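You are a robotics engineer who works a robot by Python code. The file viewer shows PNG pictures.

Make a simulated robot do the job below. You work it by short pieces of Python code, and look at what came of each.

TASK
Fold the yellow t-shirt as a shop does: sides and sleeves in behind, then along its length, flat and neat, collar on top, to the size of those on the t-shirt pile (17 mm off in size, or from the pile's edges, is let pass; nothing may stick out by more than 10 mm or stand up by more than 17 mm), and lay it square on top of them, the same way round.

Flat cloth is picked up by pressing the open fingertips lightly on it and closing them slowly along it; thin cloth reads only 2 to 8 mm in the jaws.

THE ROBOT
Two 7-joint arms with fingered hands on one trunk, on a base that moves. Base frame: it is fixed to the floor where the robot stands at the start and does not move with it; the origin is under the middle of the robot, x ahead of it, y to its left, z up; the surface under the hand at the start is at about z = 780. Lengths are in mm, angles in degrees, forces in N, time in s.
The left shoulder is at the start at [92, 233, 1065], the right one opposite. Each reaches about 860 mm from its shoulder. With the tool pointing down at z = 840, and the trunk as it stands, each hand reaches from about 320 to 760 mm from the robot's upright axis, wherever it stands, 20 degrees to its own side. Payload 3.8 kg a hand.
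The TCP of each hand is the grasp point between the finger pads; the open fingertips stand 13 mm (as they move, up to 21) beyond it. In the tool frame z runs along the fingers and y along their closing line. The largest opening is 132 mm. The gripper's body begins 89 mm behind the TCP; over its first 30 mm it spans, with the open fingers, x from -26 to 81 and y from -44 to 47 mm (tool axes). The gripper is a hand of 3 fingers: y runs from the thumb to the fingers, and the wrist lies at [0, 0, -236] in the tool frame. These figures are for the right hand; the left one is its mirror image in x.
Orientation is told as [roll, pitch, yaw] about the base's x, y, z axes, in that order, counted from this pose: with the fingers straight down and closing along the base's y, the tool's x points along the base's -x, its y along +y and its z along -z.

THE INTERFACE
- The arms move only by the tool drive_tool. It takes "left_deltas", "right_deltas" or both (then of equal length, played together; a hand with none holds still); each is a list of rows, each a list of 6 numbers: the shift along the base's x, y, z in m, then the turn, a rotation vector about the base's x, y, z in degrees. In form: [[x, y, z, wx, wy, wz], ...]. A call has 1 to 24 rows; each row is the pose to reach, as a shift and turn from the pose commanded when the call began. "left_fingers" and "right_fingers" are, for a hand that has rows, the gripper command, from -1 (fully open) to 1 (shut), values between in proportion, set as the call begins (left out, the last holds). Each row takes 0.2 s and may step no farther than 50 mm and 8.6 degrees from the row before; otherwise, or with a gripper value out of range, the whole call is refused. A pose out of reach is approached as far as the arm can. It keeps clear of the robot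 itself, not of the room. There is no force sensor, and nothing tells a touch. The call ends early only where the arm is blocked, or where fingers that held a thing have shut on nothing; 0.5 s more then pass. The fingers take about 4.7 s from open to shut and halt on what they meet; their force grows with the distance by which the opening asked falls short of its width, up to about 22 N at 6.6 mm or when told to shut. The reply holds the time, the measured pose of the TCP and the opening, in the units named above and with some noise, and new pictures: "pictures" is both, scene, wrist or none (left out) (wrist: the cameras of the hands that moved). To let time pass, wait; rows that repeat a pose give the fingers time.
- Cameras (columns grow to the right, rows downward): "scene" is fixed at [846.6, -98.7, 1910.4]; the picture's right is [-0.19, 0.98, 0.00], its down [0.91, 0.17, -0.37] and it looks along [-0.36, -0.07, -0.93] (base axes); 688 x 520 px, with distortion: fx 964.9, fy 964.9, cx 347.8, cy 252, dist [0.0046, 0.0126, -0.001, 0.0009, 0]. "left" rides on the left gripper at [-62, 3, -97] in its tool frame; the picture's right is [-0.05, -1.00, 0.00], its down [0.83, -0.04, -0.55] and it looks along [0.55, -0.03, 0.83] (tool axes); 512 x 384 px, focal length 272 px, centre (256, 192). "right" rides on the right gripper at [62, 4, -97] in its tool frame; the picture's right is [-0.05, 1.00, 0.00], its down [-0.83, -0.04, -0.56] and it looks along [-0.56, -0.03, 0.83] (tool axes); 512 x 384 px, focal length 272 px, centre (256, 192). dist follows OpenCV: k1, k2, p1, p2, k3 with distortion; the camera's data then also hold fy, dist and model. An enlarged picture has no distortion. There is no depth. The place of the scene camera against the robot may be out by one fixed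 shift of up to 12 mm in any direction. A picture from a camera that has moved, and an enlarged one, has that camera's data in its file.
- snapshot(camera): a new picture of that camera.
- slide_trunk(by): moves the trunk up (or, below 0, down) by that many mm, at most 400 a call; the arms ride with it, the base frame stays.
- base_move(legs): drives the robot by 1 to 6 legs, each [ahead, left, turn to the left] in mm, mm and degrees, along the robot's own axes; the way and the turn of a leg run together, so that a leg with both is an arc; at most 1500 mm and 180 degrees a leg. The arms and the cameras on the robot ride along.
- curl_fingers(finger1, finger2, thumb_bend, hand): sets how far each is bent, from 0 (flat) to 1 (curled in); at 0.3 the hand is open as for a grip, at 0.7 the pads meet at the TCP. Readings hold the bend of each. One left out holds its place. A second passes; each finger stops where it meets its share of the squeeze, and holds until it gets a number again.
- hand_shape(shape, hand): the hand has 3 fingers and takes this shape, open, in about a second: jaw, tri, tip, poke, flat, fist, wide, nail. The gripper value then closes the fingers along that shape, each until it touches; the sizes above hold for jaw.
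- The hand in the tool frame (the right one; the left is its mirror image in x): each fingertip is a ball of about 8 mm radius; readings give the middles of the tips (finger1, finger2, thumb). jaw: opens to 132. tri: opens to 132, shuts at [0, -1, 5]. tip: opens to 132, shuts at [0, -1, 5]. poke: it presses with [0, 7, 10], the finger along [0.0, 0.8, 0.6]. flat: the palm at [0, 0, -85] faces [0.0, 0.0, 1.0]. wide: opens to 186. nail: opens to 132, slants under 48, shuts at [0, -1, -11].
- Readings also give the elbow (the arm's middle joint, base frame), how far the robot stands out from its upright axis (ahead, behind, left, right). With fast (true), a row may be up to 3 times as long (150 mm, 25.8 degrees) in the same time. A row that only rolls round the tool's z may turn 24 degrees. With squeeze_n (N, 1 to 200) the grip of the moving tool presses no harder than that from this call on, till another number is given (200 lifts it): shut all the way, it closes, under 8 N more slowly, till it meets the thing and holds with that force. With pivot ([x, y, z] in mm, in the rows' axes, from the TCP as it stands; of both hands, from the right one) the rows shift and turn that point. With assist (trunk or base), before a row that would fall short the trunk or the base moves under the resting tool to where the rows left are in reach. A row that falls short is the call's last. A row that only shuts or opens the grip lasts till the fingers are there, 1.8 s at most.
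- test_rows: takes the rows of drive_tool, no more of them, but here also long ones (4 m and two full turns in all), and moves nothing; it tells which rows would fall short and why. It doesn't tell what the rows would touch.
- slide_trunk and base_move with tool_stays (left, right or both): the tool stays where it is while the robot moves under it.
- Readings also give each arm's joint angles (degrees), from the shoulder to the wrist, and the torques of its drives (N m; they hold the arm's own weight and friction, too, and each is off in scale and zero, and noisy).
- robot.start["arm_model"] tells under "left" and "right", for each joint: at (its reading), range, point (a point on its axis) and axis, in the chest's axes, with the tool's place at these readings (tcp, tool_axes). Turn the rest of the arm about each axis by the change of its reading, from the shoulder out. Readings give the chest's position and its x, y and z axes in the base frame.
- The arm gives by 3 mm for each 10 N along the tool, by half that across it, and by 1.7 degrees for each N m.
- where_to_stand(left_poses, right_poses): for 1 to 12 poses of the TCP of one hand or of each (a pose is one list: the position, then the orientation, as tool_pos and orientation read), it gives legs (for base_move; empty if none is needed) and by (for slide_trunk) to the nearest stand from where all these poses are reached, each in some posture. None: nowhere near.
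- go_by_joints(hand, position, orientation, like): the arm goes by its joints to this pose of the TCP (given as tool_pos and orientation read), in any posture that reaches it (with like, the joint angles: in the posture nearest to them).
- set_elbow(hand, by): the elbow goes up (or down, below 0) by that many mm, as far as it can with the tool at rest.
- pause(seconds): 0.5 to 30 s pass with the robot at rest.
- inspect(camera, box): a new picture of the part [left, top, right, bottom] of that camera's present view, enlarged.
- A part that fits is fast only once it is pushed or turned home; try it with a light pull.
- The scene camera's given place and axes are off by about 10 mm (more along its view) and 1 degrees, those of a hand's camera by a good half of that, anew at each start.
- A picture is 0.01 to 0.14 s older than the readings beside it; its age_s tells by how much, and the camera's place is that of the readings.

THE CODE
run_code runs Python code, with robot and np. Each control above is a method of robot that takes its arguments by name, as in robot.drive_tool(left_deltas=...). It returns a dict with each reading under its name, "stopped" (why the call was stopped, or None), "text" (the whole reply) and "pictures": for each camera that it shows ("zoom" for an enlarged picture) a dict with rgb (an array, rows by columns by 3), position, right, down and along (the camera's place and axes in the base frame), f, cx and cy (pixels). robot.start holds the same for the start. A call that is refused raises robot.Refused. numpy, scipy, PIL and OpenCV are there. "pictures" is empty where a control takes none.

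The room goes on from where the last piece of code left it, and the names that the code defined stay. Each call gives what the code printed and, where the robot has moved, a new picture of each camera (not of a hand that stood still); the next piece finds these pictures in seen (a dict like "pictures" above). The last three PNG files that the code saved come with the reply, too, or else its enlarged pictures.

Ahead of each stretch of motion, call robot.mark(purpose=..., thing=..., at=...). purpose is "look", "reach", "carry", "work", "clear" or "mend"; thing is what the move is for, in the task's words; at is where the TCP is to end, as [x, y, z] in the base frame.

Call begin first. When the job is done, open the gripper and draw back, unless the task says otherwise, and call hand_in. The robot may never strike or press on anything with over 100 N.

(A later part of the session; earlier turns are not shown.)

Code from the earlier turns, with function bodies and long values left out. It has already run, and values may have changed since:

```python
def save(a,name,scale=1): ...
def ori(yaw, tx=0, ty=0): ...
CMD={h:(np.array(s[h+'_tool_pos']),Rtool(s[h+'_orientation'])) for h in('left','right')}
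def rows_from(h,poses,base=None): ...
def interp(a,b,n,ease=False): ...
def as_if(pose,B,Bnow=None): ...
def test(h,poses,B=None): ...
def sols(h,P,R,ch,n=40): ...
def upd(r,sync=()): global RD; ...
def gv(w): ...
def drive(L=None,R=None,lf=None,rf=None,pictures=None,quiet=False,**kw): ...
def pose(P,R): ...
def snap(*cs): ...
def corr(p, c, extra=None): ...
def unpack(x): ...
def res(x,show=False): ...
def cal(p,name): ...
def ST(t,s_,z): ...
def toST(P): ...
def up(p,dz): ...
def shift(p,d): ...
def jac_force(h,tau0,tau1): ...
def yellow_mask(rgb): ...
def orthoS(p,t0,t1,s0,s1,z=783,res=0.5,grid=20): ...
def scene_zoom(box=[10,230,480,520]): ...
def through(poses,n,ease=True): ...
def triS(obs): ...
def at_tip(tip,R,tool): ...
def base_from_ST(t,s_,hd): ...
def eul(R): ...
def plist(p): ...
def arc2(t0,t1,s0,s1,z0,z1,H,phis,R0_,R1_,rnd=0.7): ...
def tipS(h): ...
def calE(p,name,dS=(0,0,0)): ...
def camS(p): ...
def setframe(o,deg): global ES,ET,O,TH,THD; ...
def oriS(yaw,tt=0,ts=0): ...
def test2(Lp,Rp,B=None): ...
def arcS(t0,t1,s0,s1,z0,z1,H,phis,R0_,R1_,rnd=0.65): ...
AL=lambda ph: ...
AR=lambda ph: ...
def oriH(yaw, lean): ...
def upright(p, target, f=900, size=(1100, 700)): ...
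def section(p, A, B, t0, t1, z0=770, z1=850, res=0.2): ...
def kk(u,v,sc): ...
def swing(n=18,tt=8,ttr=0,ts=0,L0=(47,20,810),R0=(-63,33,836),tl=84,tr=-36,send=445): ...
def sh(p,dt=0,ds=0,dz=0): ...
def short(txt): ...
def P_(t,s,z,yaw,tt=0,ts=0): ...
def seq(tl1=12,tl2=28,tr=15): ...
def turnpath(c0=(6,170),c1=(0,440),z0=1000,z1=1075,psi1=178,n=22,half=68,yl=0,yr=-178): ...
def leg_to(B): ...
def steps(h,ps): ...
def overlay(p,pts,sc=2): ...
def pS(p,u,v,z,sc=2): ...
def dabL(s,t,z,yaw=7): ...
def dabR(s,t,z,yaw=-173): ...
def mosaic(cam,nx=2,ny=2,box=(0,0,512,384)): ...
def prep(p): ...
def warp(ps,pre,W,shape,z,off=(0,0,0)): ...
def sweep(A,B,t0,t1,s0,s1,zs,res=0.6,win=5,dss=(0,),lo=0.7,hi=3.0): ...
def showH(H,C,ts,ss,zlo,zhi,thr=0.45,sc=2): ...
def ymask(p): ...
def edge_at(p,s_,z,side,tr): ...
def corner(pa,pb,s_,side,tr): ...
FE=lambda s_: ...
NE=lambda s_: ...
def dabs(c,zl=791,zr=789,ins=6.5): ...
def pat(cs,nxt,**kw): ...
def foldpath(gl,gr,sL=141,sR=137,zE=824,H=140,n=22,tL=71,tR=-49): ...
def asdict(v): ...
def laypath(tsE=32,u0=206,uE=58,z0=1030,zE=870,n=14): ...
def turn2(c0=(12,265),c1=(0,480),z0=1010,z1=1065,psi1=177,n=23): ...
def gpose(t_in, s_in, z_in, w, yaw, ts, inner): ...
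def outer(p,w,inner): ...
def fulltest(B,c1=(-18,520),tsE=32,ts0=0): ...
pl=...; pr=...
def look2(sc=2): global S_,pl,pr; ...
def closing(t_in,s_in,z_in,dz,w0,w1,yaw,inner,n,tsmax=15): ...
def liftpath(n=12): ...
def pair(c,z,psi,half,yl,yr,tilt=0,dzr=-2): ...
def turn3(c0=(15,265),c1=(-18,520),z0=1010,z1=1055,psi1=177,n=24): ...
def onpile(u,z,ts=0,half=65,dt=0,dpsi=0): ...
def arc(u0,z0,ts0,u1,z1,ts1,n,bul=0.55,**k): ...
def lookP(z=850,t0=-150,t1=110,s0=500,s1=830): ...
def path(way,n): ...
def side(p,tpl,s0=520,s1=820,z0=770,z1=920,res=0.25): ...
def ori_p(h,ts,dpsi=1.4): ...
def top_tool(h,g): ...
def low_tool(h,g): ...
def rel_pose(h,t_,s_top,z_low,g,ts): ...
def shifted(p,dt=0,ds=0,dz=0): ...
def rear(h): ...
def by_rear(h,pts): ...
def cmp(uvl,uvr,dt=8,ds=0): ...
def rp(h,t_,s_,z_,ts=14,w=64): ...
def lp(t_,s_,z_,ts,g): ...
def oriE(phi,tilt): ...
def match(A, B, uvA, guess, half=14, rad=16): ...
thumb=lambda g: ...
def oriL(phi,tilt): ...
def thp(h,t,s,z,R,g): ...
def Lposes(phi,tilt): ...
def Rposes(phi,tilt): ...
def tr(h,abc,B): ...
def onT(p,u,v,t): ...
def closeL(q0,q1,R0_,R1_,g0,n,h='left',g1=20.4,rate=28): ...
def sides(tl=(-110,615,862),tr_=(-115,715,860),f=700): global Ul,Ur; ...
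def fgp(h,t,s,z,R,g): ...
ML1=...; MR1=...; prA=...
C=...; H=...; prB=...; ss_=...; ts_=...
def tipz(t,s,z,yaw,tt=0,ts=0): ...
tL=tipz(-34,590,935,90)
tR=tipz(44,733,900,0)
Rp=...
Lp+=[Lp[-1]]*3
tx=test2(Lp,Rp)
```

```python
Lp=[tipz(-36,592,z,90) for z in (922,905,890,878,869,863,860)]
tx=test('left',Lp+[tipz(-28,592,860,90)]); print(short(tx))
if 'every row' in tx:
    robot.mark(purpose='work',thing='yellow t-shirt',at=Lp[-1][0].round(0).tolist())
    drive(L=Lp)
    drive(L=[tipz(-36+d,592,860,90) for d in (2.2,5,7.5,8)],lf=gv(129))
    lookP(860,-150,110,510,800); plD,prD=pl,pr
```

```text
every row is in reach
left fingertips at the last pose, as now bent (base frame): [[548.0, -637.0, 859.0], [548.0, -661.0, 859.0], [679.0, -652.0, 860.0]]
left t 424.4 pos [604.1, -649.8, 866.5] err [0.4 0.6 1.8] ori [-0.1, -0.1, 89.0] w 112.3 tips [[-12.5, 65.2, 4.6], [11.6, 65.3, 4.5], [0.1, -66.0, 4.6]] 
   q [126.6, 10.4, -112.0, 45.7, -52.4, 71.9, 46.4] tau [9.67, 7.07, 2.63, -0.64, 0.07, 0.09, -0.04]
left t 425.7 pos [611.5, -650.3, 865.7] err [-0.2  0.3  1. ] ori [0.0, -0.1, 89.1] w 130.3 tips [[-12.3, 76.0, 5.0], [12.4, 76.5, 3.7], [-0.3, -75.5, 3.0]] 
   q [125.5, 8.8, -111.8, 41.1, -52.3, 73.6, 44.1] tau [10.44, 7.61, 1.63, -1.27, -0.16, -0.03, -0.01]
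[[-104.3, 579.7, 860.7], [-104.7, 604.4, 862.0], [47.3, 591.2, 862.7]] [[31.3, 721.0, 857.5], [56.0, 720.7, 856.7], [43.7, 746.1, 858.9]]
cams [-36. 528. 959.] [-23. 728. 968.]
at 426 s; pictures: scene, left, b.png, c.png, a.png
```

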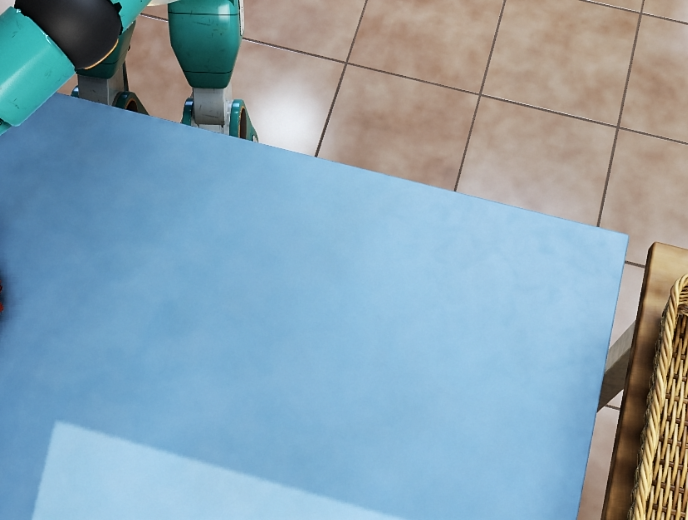

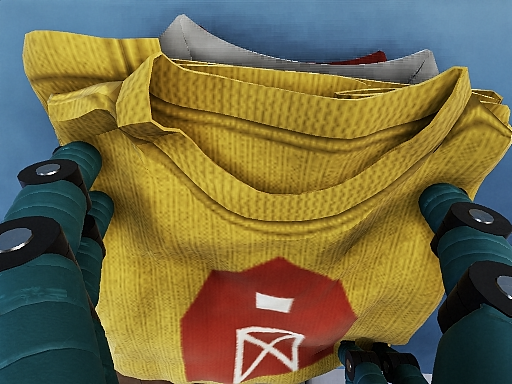

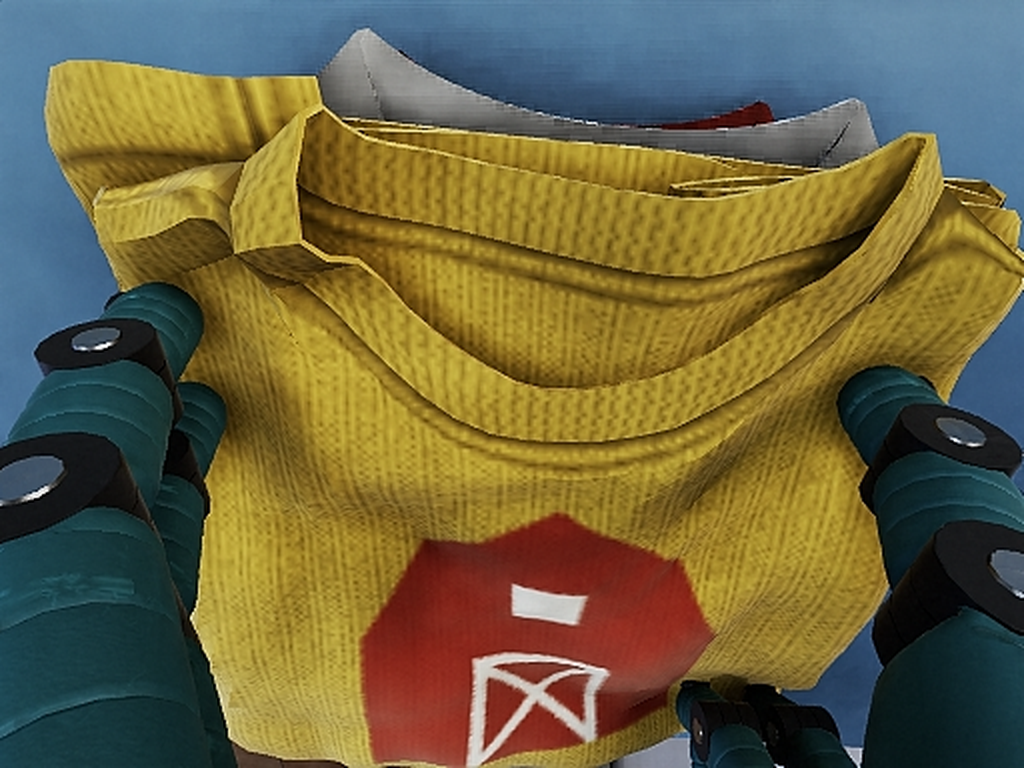

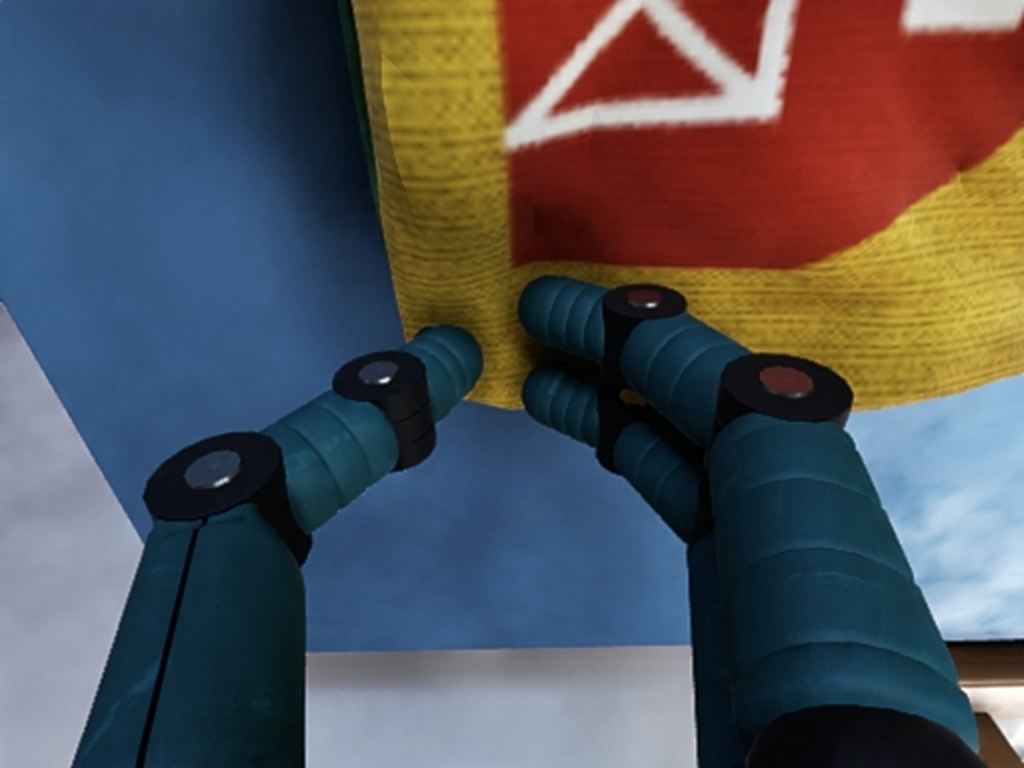

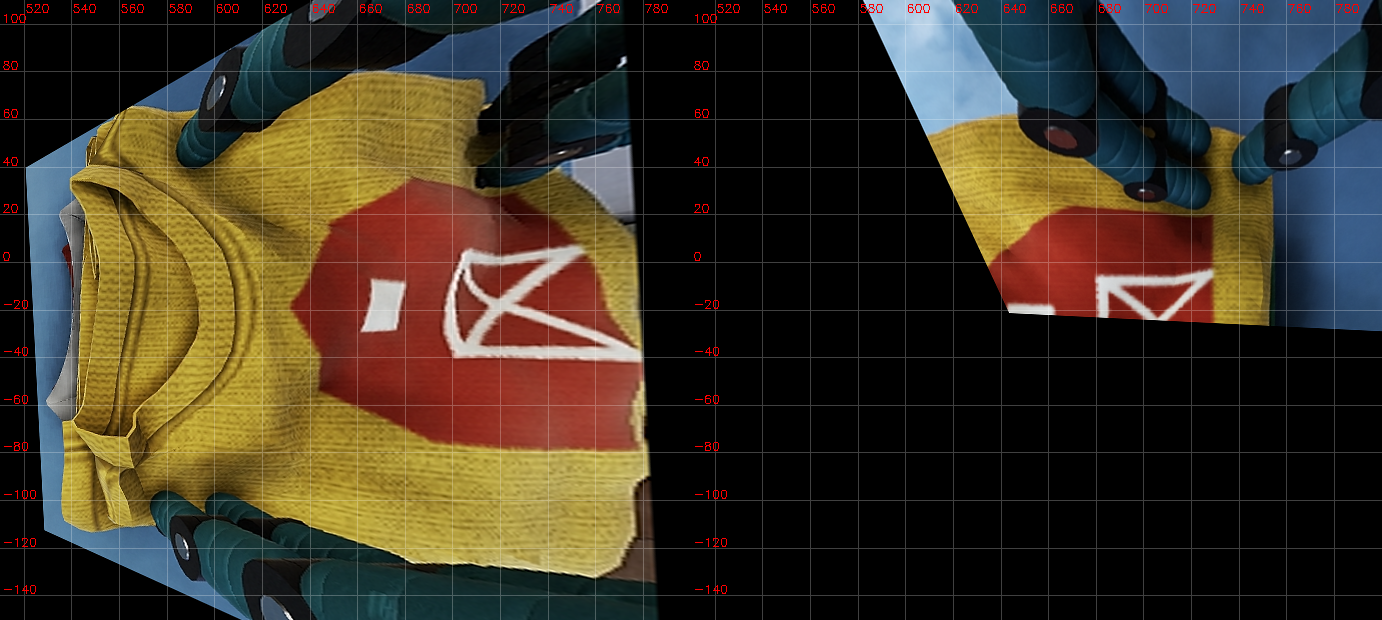

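```python
Lp=[tipz(-28,592,z,90) for z in (866,878,895,912,926)]+[tipz(-30,594,935,90)]*3
Rp=[tipz(43,733,z,0) for z in (863,876)]+[tipz(38,733,890,0),tipz(24,733,898,0),tipz(8,734,898,0),tipz(3,734,897,0)]
tx=test2(Lp,Rp+[Rp[-1]]*2); print(tx)
if 'every row' in tx:
    robot.mark(purpose='reach',thing='yellow t-shirt',at=Rp[-1][0].round(0).tolist())
    drive(L=Lp[:6],R=Rp)
    lookP(862,-150,110,510,800); plE,prE=pl,pr
```

```text
every row is in reach
left t 427.8 pos [610.5, -652.4, 939.2] err [ 0.8  0.1 -0.5] ori [0.0, -0.1, 89.0] w 129.7 tips [[-11.8, 72.4, 5.7], [12.2, 72.3, 5.6], [-0.7, -73.0, 4.3]] 
   q [132.9, 10.9, -111.3, 41.2, -48.0, 79.6, 43.4] tau [11.43, 8.94, 2.6, -2.36, 0.04, 0.15, -0.06]
right t 427.8 pos [640.5, -793.1, 901.4] err [ 0.5  0.  -0.3] ori [-0.1, 0.0, -1.1] w 7.8 tips [[12.3, 11.9, 5.1], [-12.4, 12.2, 5.9], [-0.1, -13.2, 3.7]] 
   q [93.6, 58.1, -57.6, 78.8, 85.0, -97.1, -43.4] tau [19.41, 8.81, 6.17, -0.56, 0.14, -0.07, -0.11]
[[-101.6, 582.2, 933.5], [-101.5, 606.2, 933.6], [43.8, 593.0, 934.9]] [[-8.8, 722.1, 896.3], [15.9, 721.8, 895.5], [3.6, 747.2, 897.7]]
cams [ -37.  530. 1033.] [ -63.  729. 1006.]
at 428 s; pictures: scene, right, left, b.png, c.png, a.png
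```

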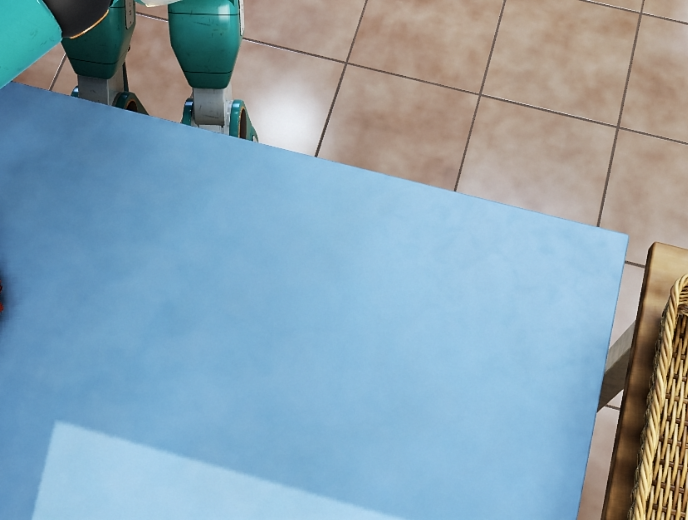

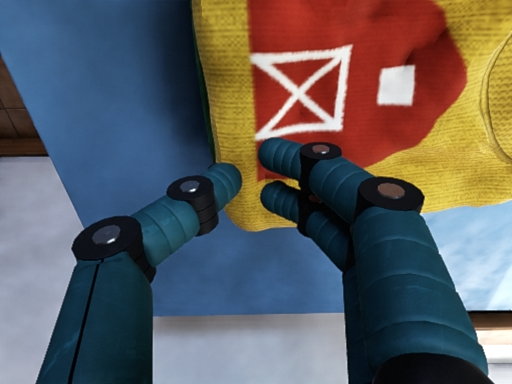

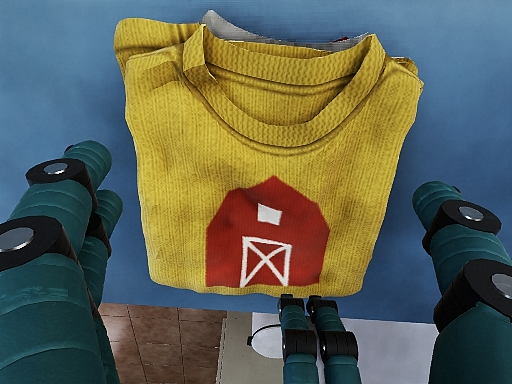

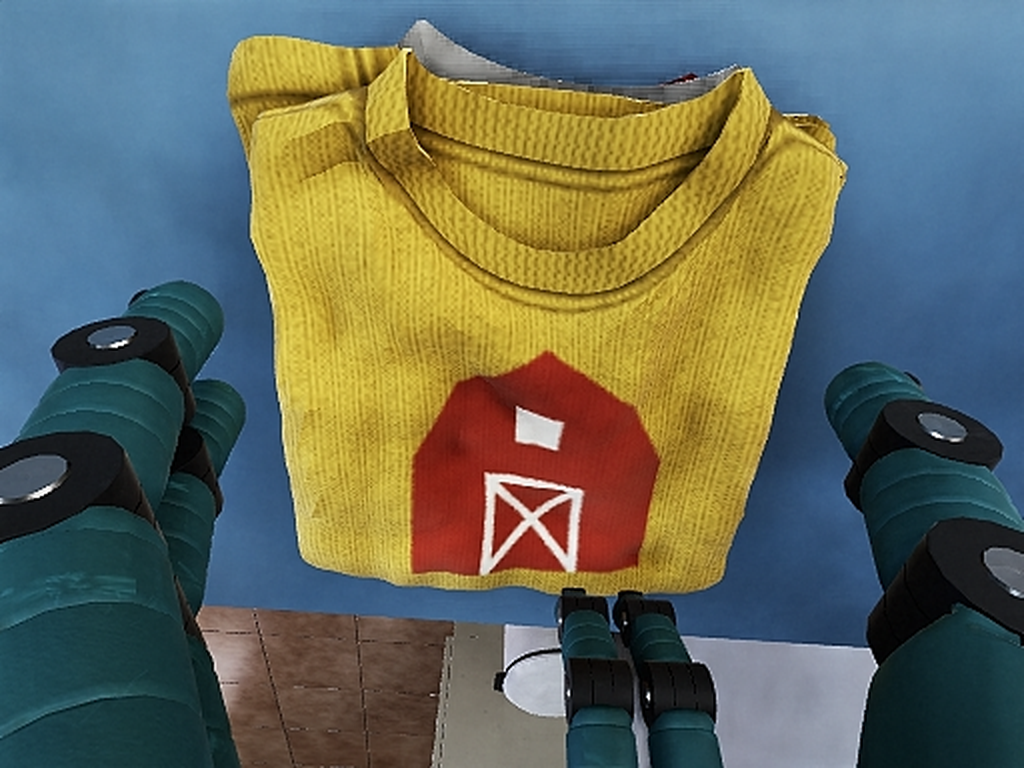

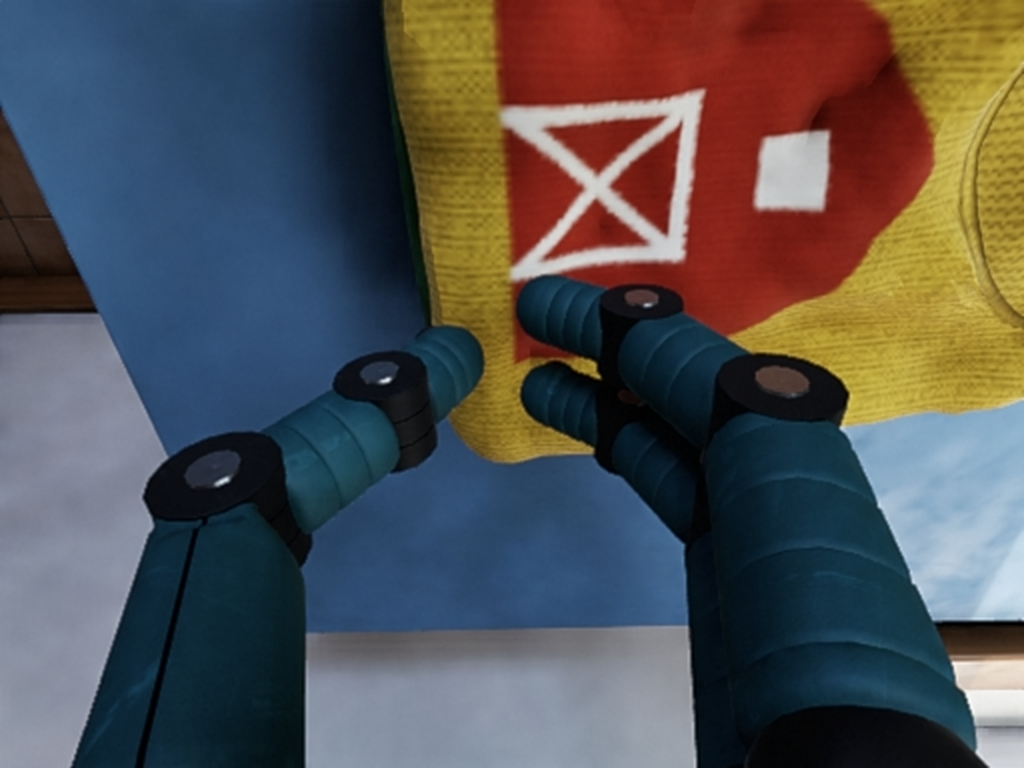

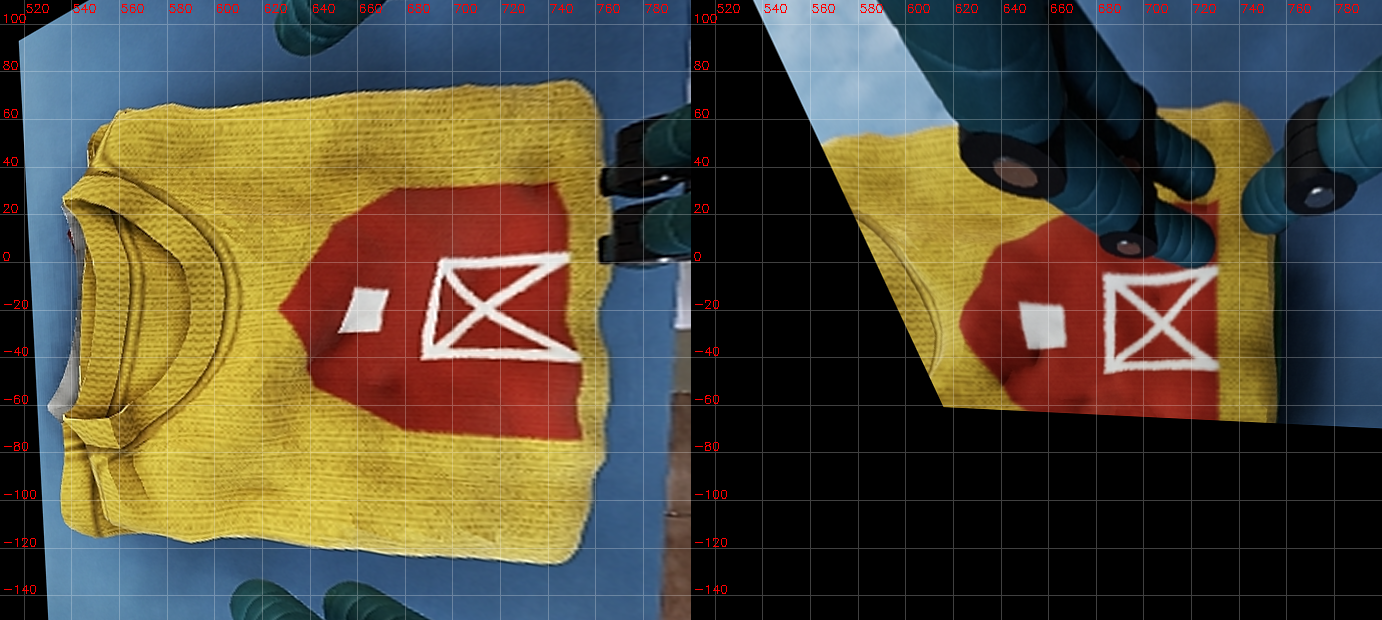

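```python
def dab(t,s,z,yaw,top=894,hold=1):
    return [tipz(t,s,zz,yaw) for zz in (top-12,z+10,z+3,z)]+[tipz(t,s,z,yaw)]*hold+[tipz(t,s,z+10,yaw),tipz(t,s,top-6,yaw)]
robot.mark(purpose='work',thing='yellow t-shirt',at=tipz(-62,734,857,0)[0].round(0).tolist())
R1=dab(3,735,856.5,0)+[tipz(-16,735,896,0),tipz(-34,735,894,0)]+dab(-36,735,856.5,0)+[tipz(-54,735,896,0),tipz(-71,734,893,0)]
R2=dab(-73,734,856.5,0)+[tipz(-72,716,897,0),tipz(-70,698,896,0)]+dab(-70,696,858,0)+[tipz(-72,705,905,0),tipz(-78,730,925,0),tipz(-84,760,938,0),tipz(-88,785,944,0),tipz(-90,795,945,0)]
print(len(R1),len(R2),short(test('right',R1)))
tx=test('right',[R1[-1]]+R2); print(short(tx))
if 'every row' in tx and 'every row' in test('right',R1):
    drive(R=R1); drive(R=R2)
    lookP(862,-150,110,510,800); plF,prF=pl,pr
```

```text
18 21 every row is in reach
right fingertips at the last pose, as now bent (base frame): [[555.0, -779.0, 892.0], [579.0, -780.0, 892.0], [567.0, -804.0, 893.0]]
every row is in reach
right fingertips at the last pose, as now bent (base frame): [[535.0, -840.0, 944.0], [559.0, -840.0, 944.0], [547.0, -865.0, 945.0]]
right t 431.9 pos [566.4, -791.4, 897.2] err [ 0.4  0.3 -0.5] ori [-0.1, -0.2, -1.1] w 7.3 tips [[12.3, 11.9, 5.1], [-12.4, 12.2, 5.9], [0.2, -12.7, 5.0]] 
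   q [87.8, 66.1, -55.0, 100.2, 87.4, -96.4, -30.7] tau [16.51, 9.7, 6.22, 0.26, 0.13, -0.1, 0.01]
right t 436.6 pos [545.9, -852.0, 949.3] err [ 0.1  0.3 -0.4] ori [0.0, -0.1, -1.0] w 7.3 tips [[12.3, 11.9, 5.1], [-12.4, 12.2, 5.9], [0.2, -12.7, 5.0]] 
   q [87.4, 77.5, -50.2, 104.5, 94.5, -99.3, -35.7] tau [15.15, 9.34, 5.87, -1.58, -0.05, 0.01, -0.06]
[[-101.5, 581.9, 933.7], [-101.4, 605.9, 933.8], [43.9, 592.7, 935.1]] [[-102.3, 782.8, 944.2], [-77.6, 782.4, 943.4], [-90.1, 807.4, 944.3]]
cams [ -37.  530. 1033.] [-156.  790. 1054.]
at 437 s; pictures: scene, right, b.png, c.png, a.png
```

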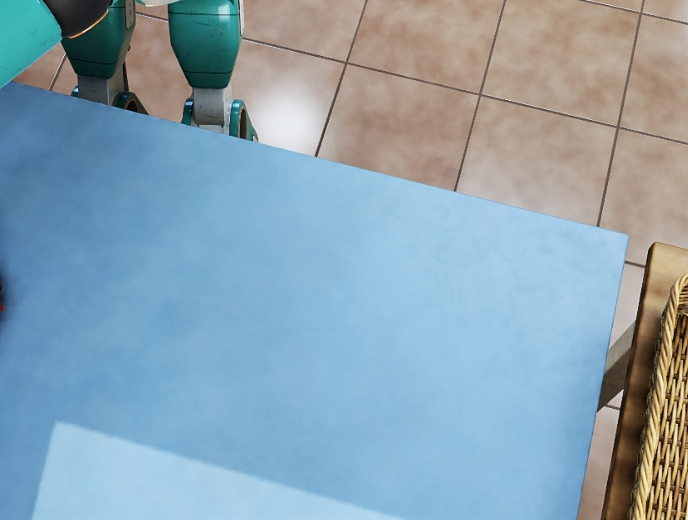

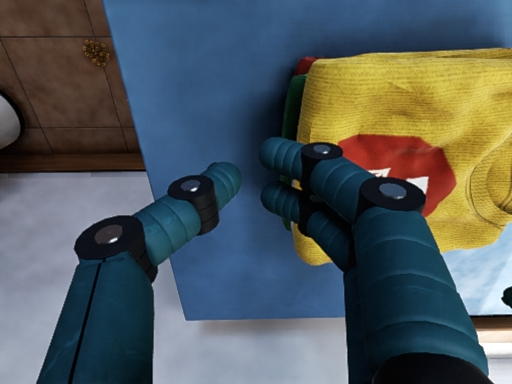

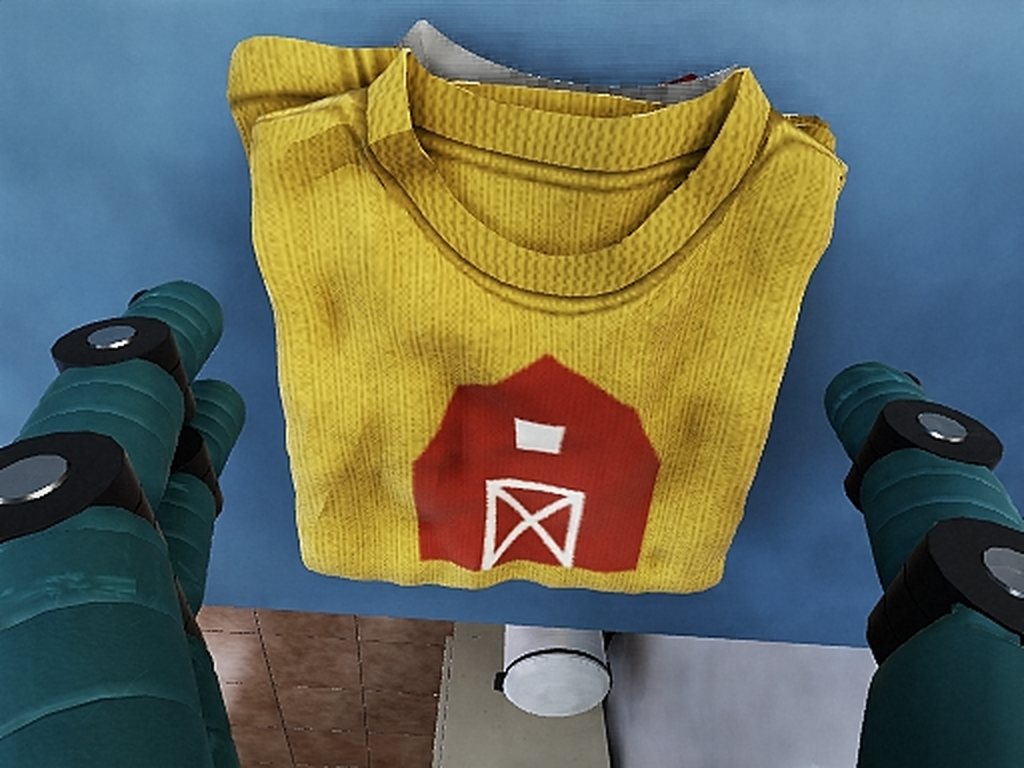

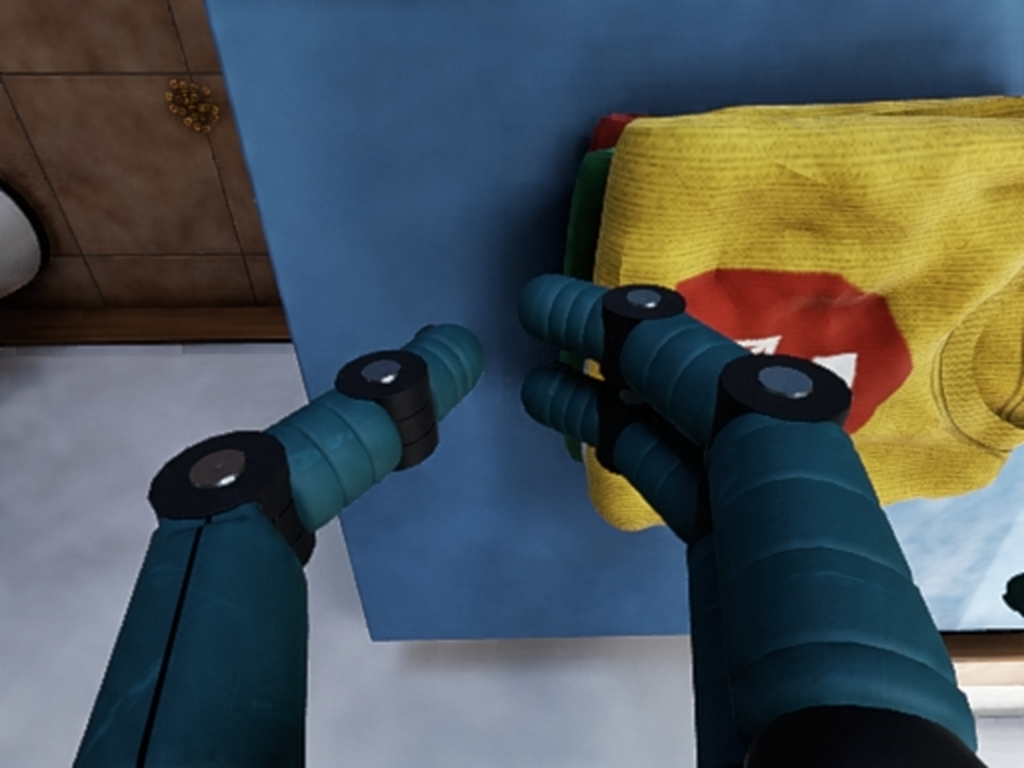

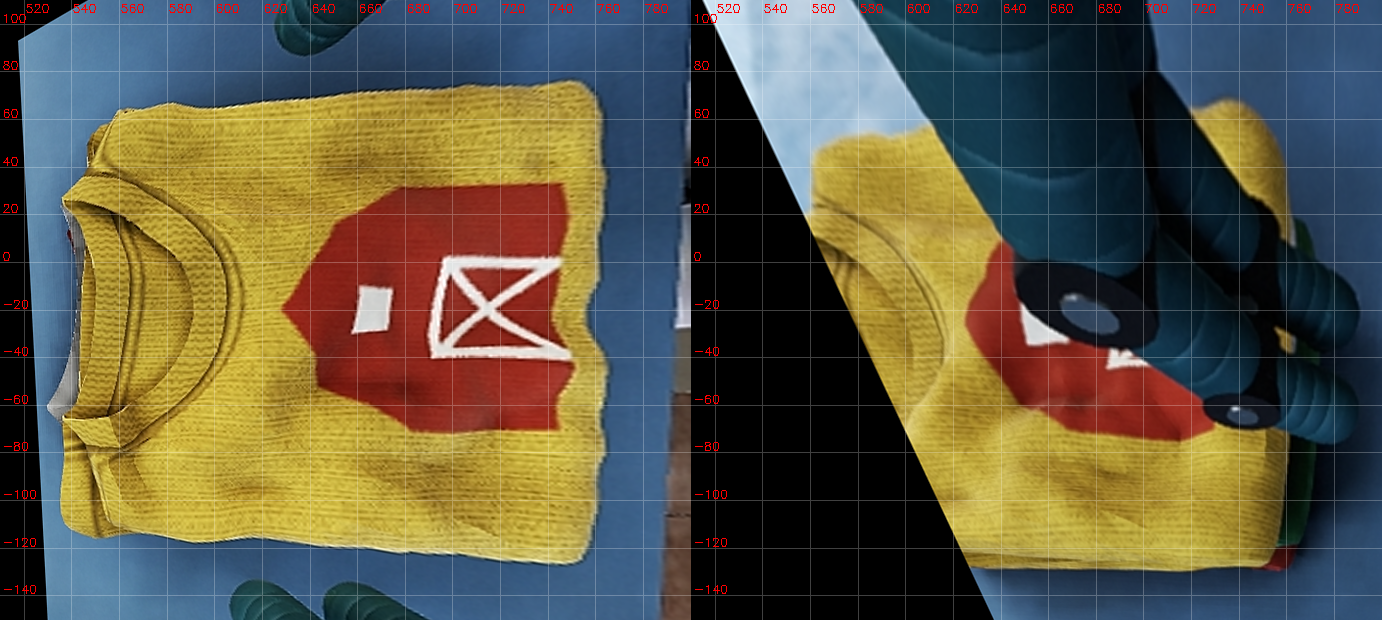

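```python
MA=mosaic('left',3,3,(100,10,440,310))
Lp=interp(CMD['left'],tipz(-29,650,935,90),5,True)
tx=test('left',Lp); print(short(tx))
def hmap(A,Bm,dss=(-1,0,1),win=4.5,lo=850,hi=885,name='a.png'):
    global H,C,ts_,ss_
    zs=np.arange(838,896,1.0)
    vol,ts_,ss_=sweep(A,Bm,-140,85,525,775,zs,res=0.7,win=win,dss=dss)
    sc_=[vol[k].max(0).mean() for k in range(len(dss))]; k=int(np.argmax(sc_)); print(np.round(sc_,3))
    H=zs[vol[k].argmax(0)]; C=vol[k].max(0); save(showH(H,C,ts_,ss_,lo,hi,thr=0.4,sc=3),name)
    print('percentiles',np.percentile(H[C>0.5],[5,25,50,75,95,99]))
if 'every row' in tx:
    robot.mark(purpose='reach',thing='yellow t-shirt',at=Lp[-1][0].round(0).tolist())
    drive(L=Lp); look2(); plG=pl
    MB=mosaic('left',3,3,(90,0,450,270))
    hmap(MA,MB,dss=(0,))
```

```text
left hand would fall short: row 5 (row 5: the arm is stretched; short by 9.0 mm and 0.0 degrees; the last pose is in reach with the trunk moved by -50.0 mm; )
left fingertips at the last pose, as now bent (base frame): [[539.0, -695.0, 933.0], [538.0, -719.0, 933.0], [684.0, -710.0, 935.0]]
at 437 s; pictures: scene, 1108_zoom.png, 1109_zoom.png, 1110_zoom.png
```

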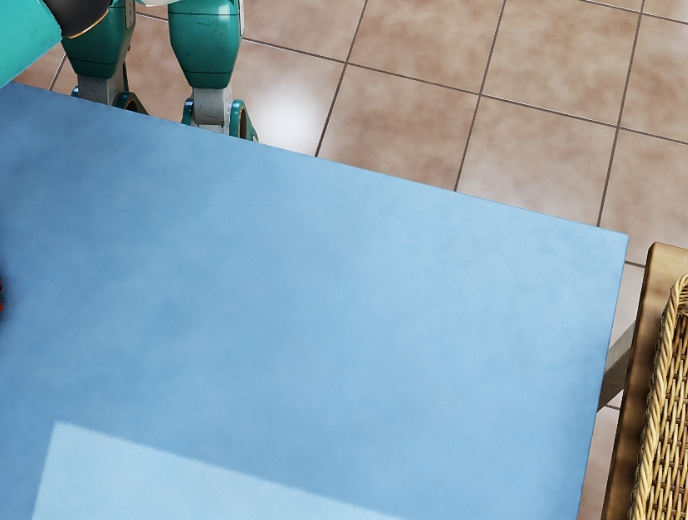

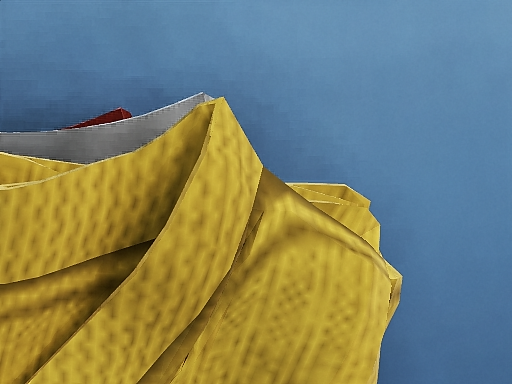

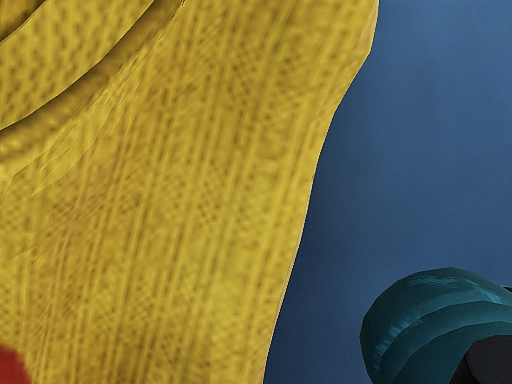

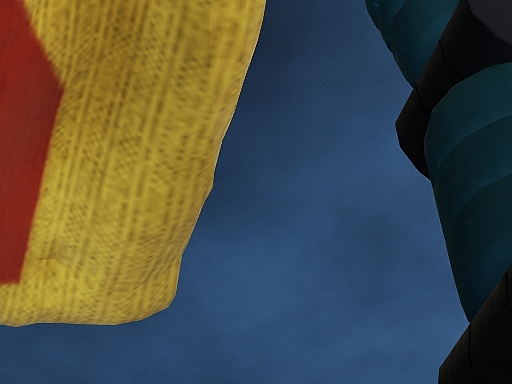

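```python
Lp=interp(CMD['left'],tipz(-29,650,935,90,0,7),6,True)
tx=test('left',Lp+[tipz(-29,650,895,90,0,7),tipz(-27,650,859,90,0,7)]); print(short(tx))
if 'every row' in tx:
    robot.mark(purpose='reach',thing='yellow t-shirt',at=Lp[-1][0].round(0).tolist())
    drive(L=Lp); look2(); plG=pl
    MB=mosaic('left',3,3,(90,0,450,270))
    hmap(MA,MB,dss=(0,))
```

```text
every row is in reach
left fingertips at the last pose, as now bent (base frame): [[541.0, -695.0, 856.0], [540.0, -719.0, 859.0], [686.0, -710.0, 859.0]]
left t 438.2 pos [610.3, -707.6, 939.1] err [ 0.7  0.4 -0.6] ori [0.0, 6.7, 89.0] w 129.7 tips [[-11.8, 72.4, 5.7], [12.2, 72.3, 5.6], [-0.7, -73.0, 4.3]] 
   q [130.2, 3.7, -107.4, 29.2, -46.1, 79.9, 40.8] tau [11.7, 9.54, 2.16, -1.53, 0.11, -0.03, -0.04]
[[-100.8, 638.1, 932.1], [-100.6, 661.9, 935.0], [44.7, 648.7, 934.7]] [[-102.0, 782.9, 944.1], [-77.3, 782.5, 943.3], [-89.8, 807.5, 944.2]]
[0.503]
percentiles [860. 868. 870. 873. 878. 893.]
at 438 s; pictures: scene, left, b.png, c.png, a.png
```

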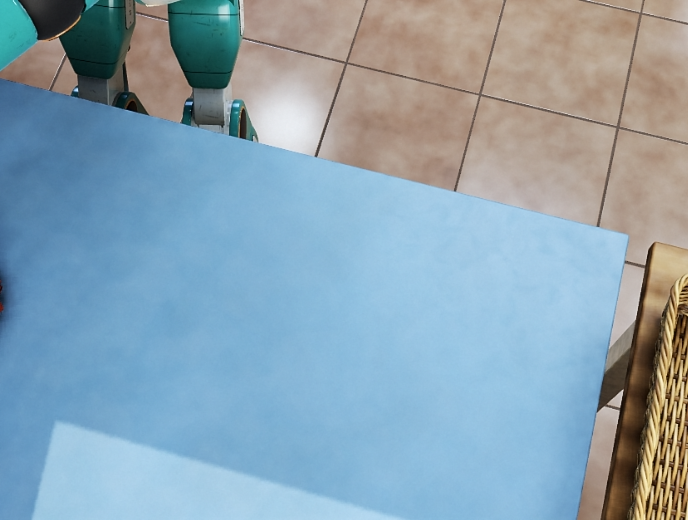

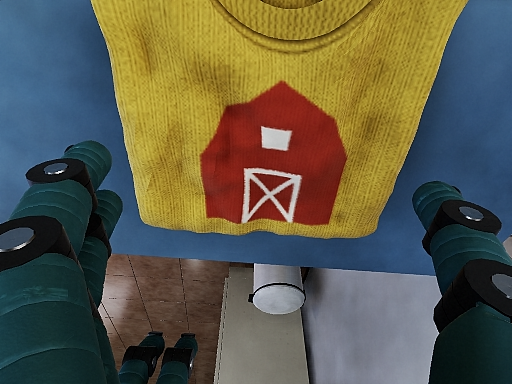

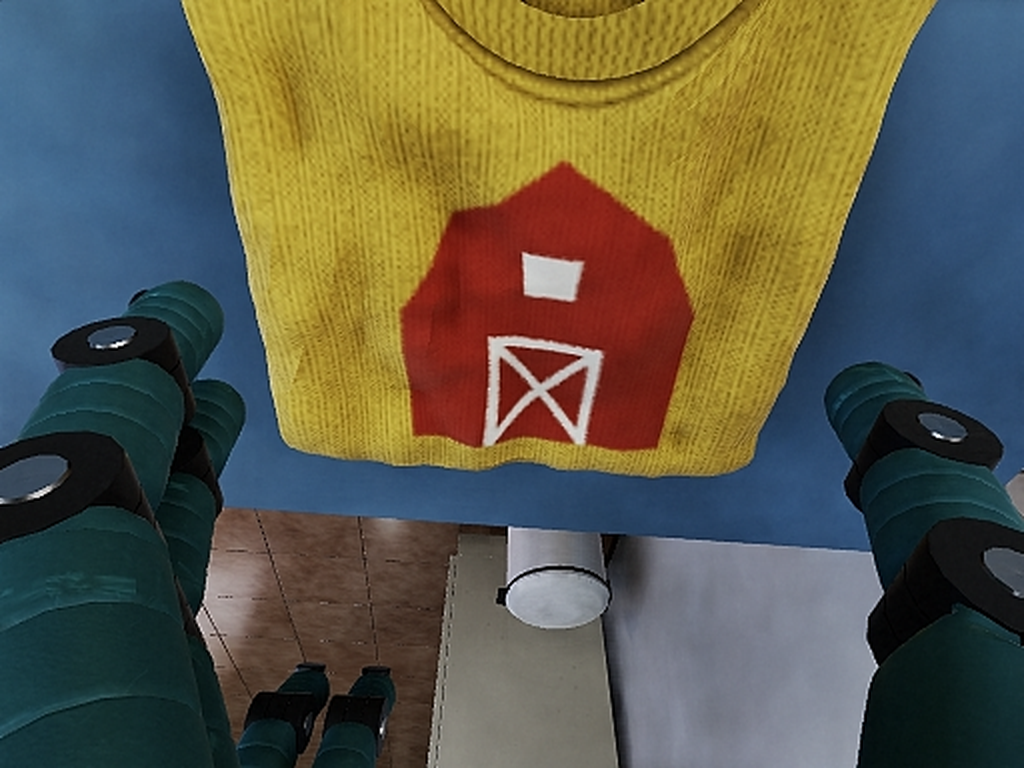

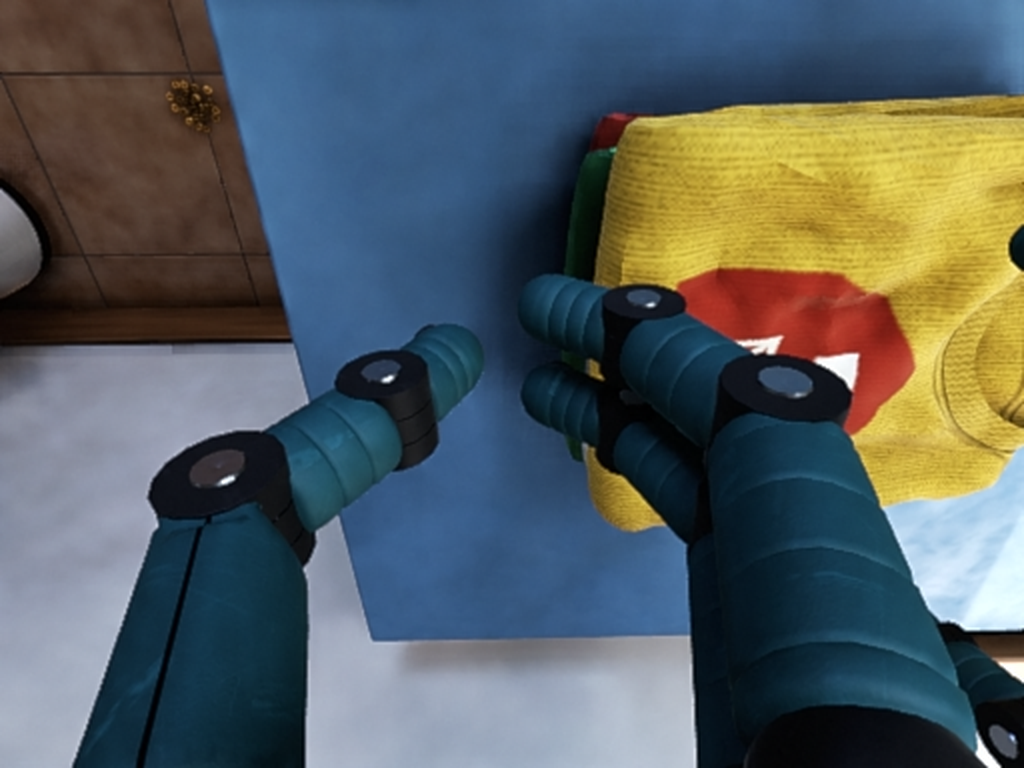

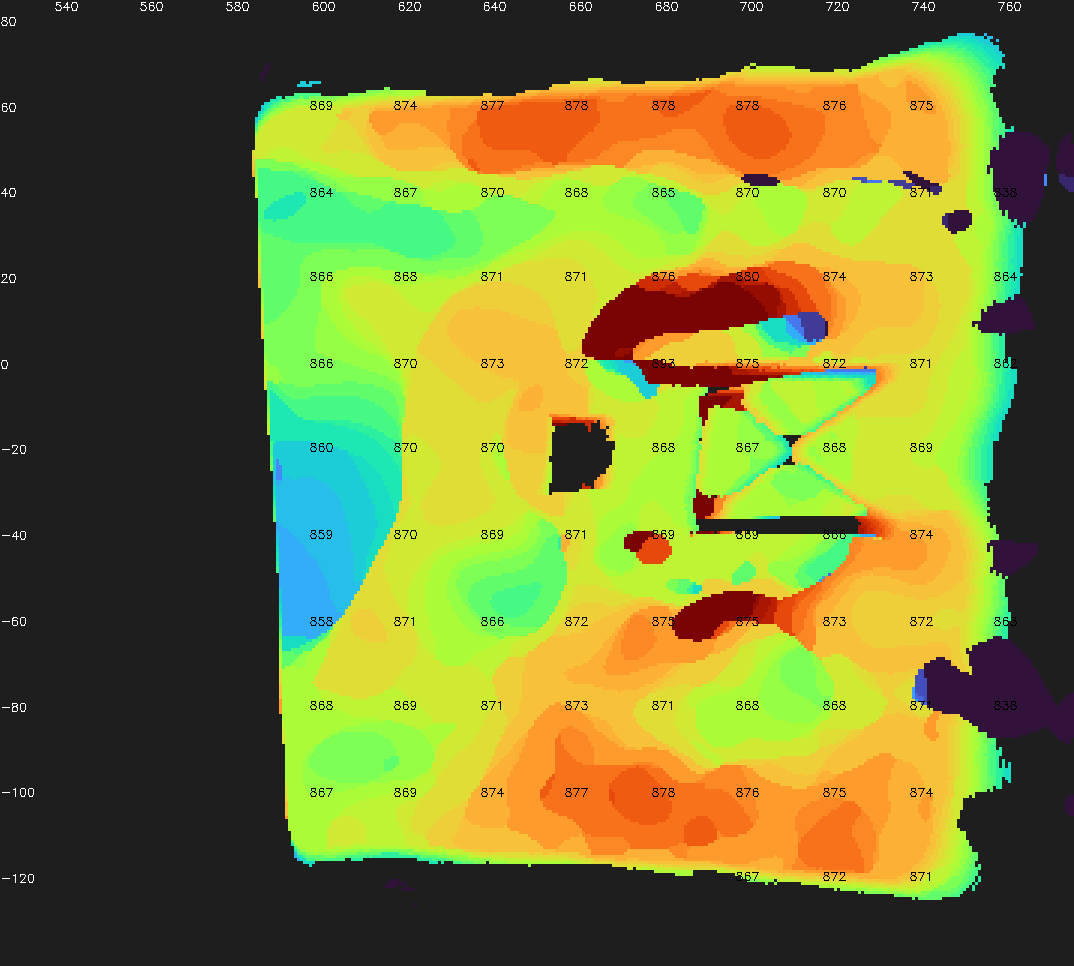

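```python
gF=61.6
def fenceL(t,z,s=558): return thp('left',t,s,z,oriS(168),gF)
def fenceR(t,z,s=744): return thp('right',t,s,z,oriS(10),gF)
Lp=through([CMD['left'],fenceL(-105,932,575),fenceL(-136,895),fenceL(-138,847)],19)
Rp=through([CMD['right'],fenceR(-125,935,790),fenceR(-143,895,750),fenceR(-145,849)],19)
tx=test2(Lp+[fenceL(-117,847)],Rp+[fenceR(-124,849)]); print(steps('left',Lp),tx)
for p,h in ((Lp[-1],'left'),(Rp[-1],'right')):
    print([np.r_[toST(p[0]+p[1]@q),(p[0]+p[1]@q)[2]].round(0).tolist() for q in ([12,30.8,5],[-12,30.8,5],[0,-30.8,4.5])])
if 'every row' in tx and steps('left',Lp)[1]<8.6:
    robot.mark(purpose='reach',thing='yellow t-shirt',at=Lp[-1][0].round(0).tolist())
    drive(L=Lp,R=Rp,lf=gv(45),rf=gv(45))
    lookP(848,-165,-20,510,800); plH,prH=pl,pr
```

```text
(np.float64(24.500695939350013), np.float64(6.5671230595343175)) every row is in reach
[[-139.0, 621.0, 846.0], [-163.0, 616.0, 846.0], [-138.0, 558.0, 847.0]]
[[-168.0, 685.0, 848.0], [-144.0, 681.0, 848.0], [-145.0, 744.0, 849.0]]
left t 442.4 pos [496.6, -644.3, 851.0] err [ 1.2  0.2 -0.5] ori [0.0, 0.2, 167.0] w 43.4 tips [[-11.7, 29.1, 6.2], [12.1, 30.0, 5.0], [0.8, -30.9, 3.0]] 
   q [144.2, 15.1, -127.8, 84.1, -40.0, 47.0, 137.4] tau [9.58, 8.65, 2.74, -1.62, -0.01, -0.03, -0.01]
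right t 442.4 pos [487.7, -769.9, 853.1] err [ 0.6 -0.  -0.4] ori [0.2, -0.1, 8.8] w 43.4 tips [[12.2, 30.2, 4.3], [-11.8, 29.9, 4.8], [0.1, -30.7, 5.5]] 
   q [81.3, 68.4, -56.6, 118.0, 84.4, -91.5, -26.6] tau [14.18, 7.79, 6.13, 0.32, 0.13, 0.1, -0.11]
[[-160.7, 614.0, 844.8], [-137.6, 619.8, 846.0], [-136.1, 557.9, 848.0]] [[-166.9, 686.0, 848.9], [-143.2, 682.2, 848.4], [-144.5, 743.9, 847.5]]
cams [-208.  582.  944.] [-216.  721.  958.]
at 442 s; pictures: scene, right, left, b.png, c.png, a.png
```

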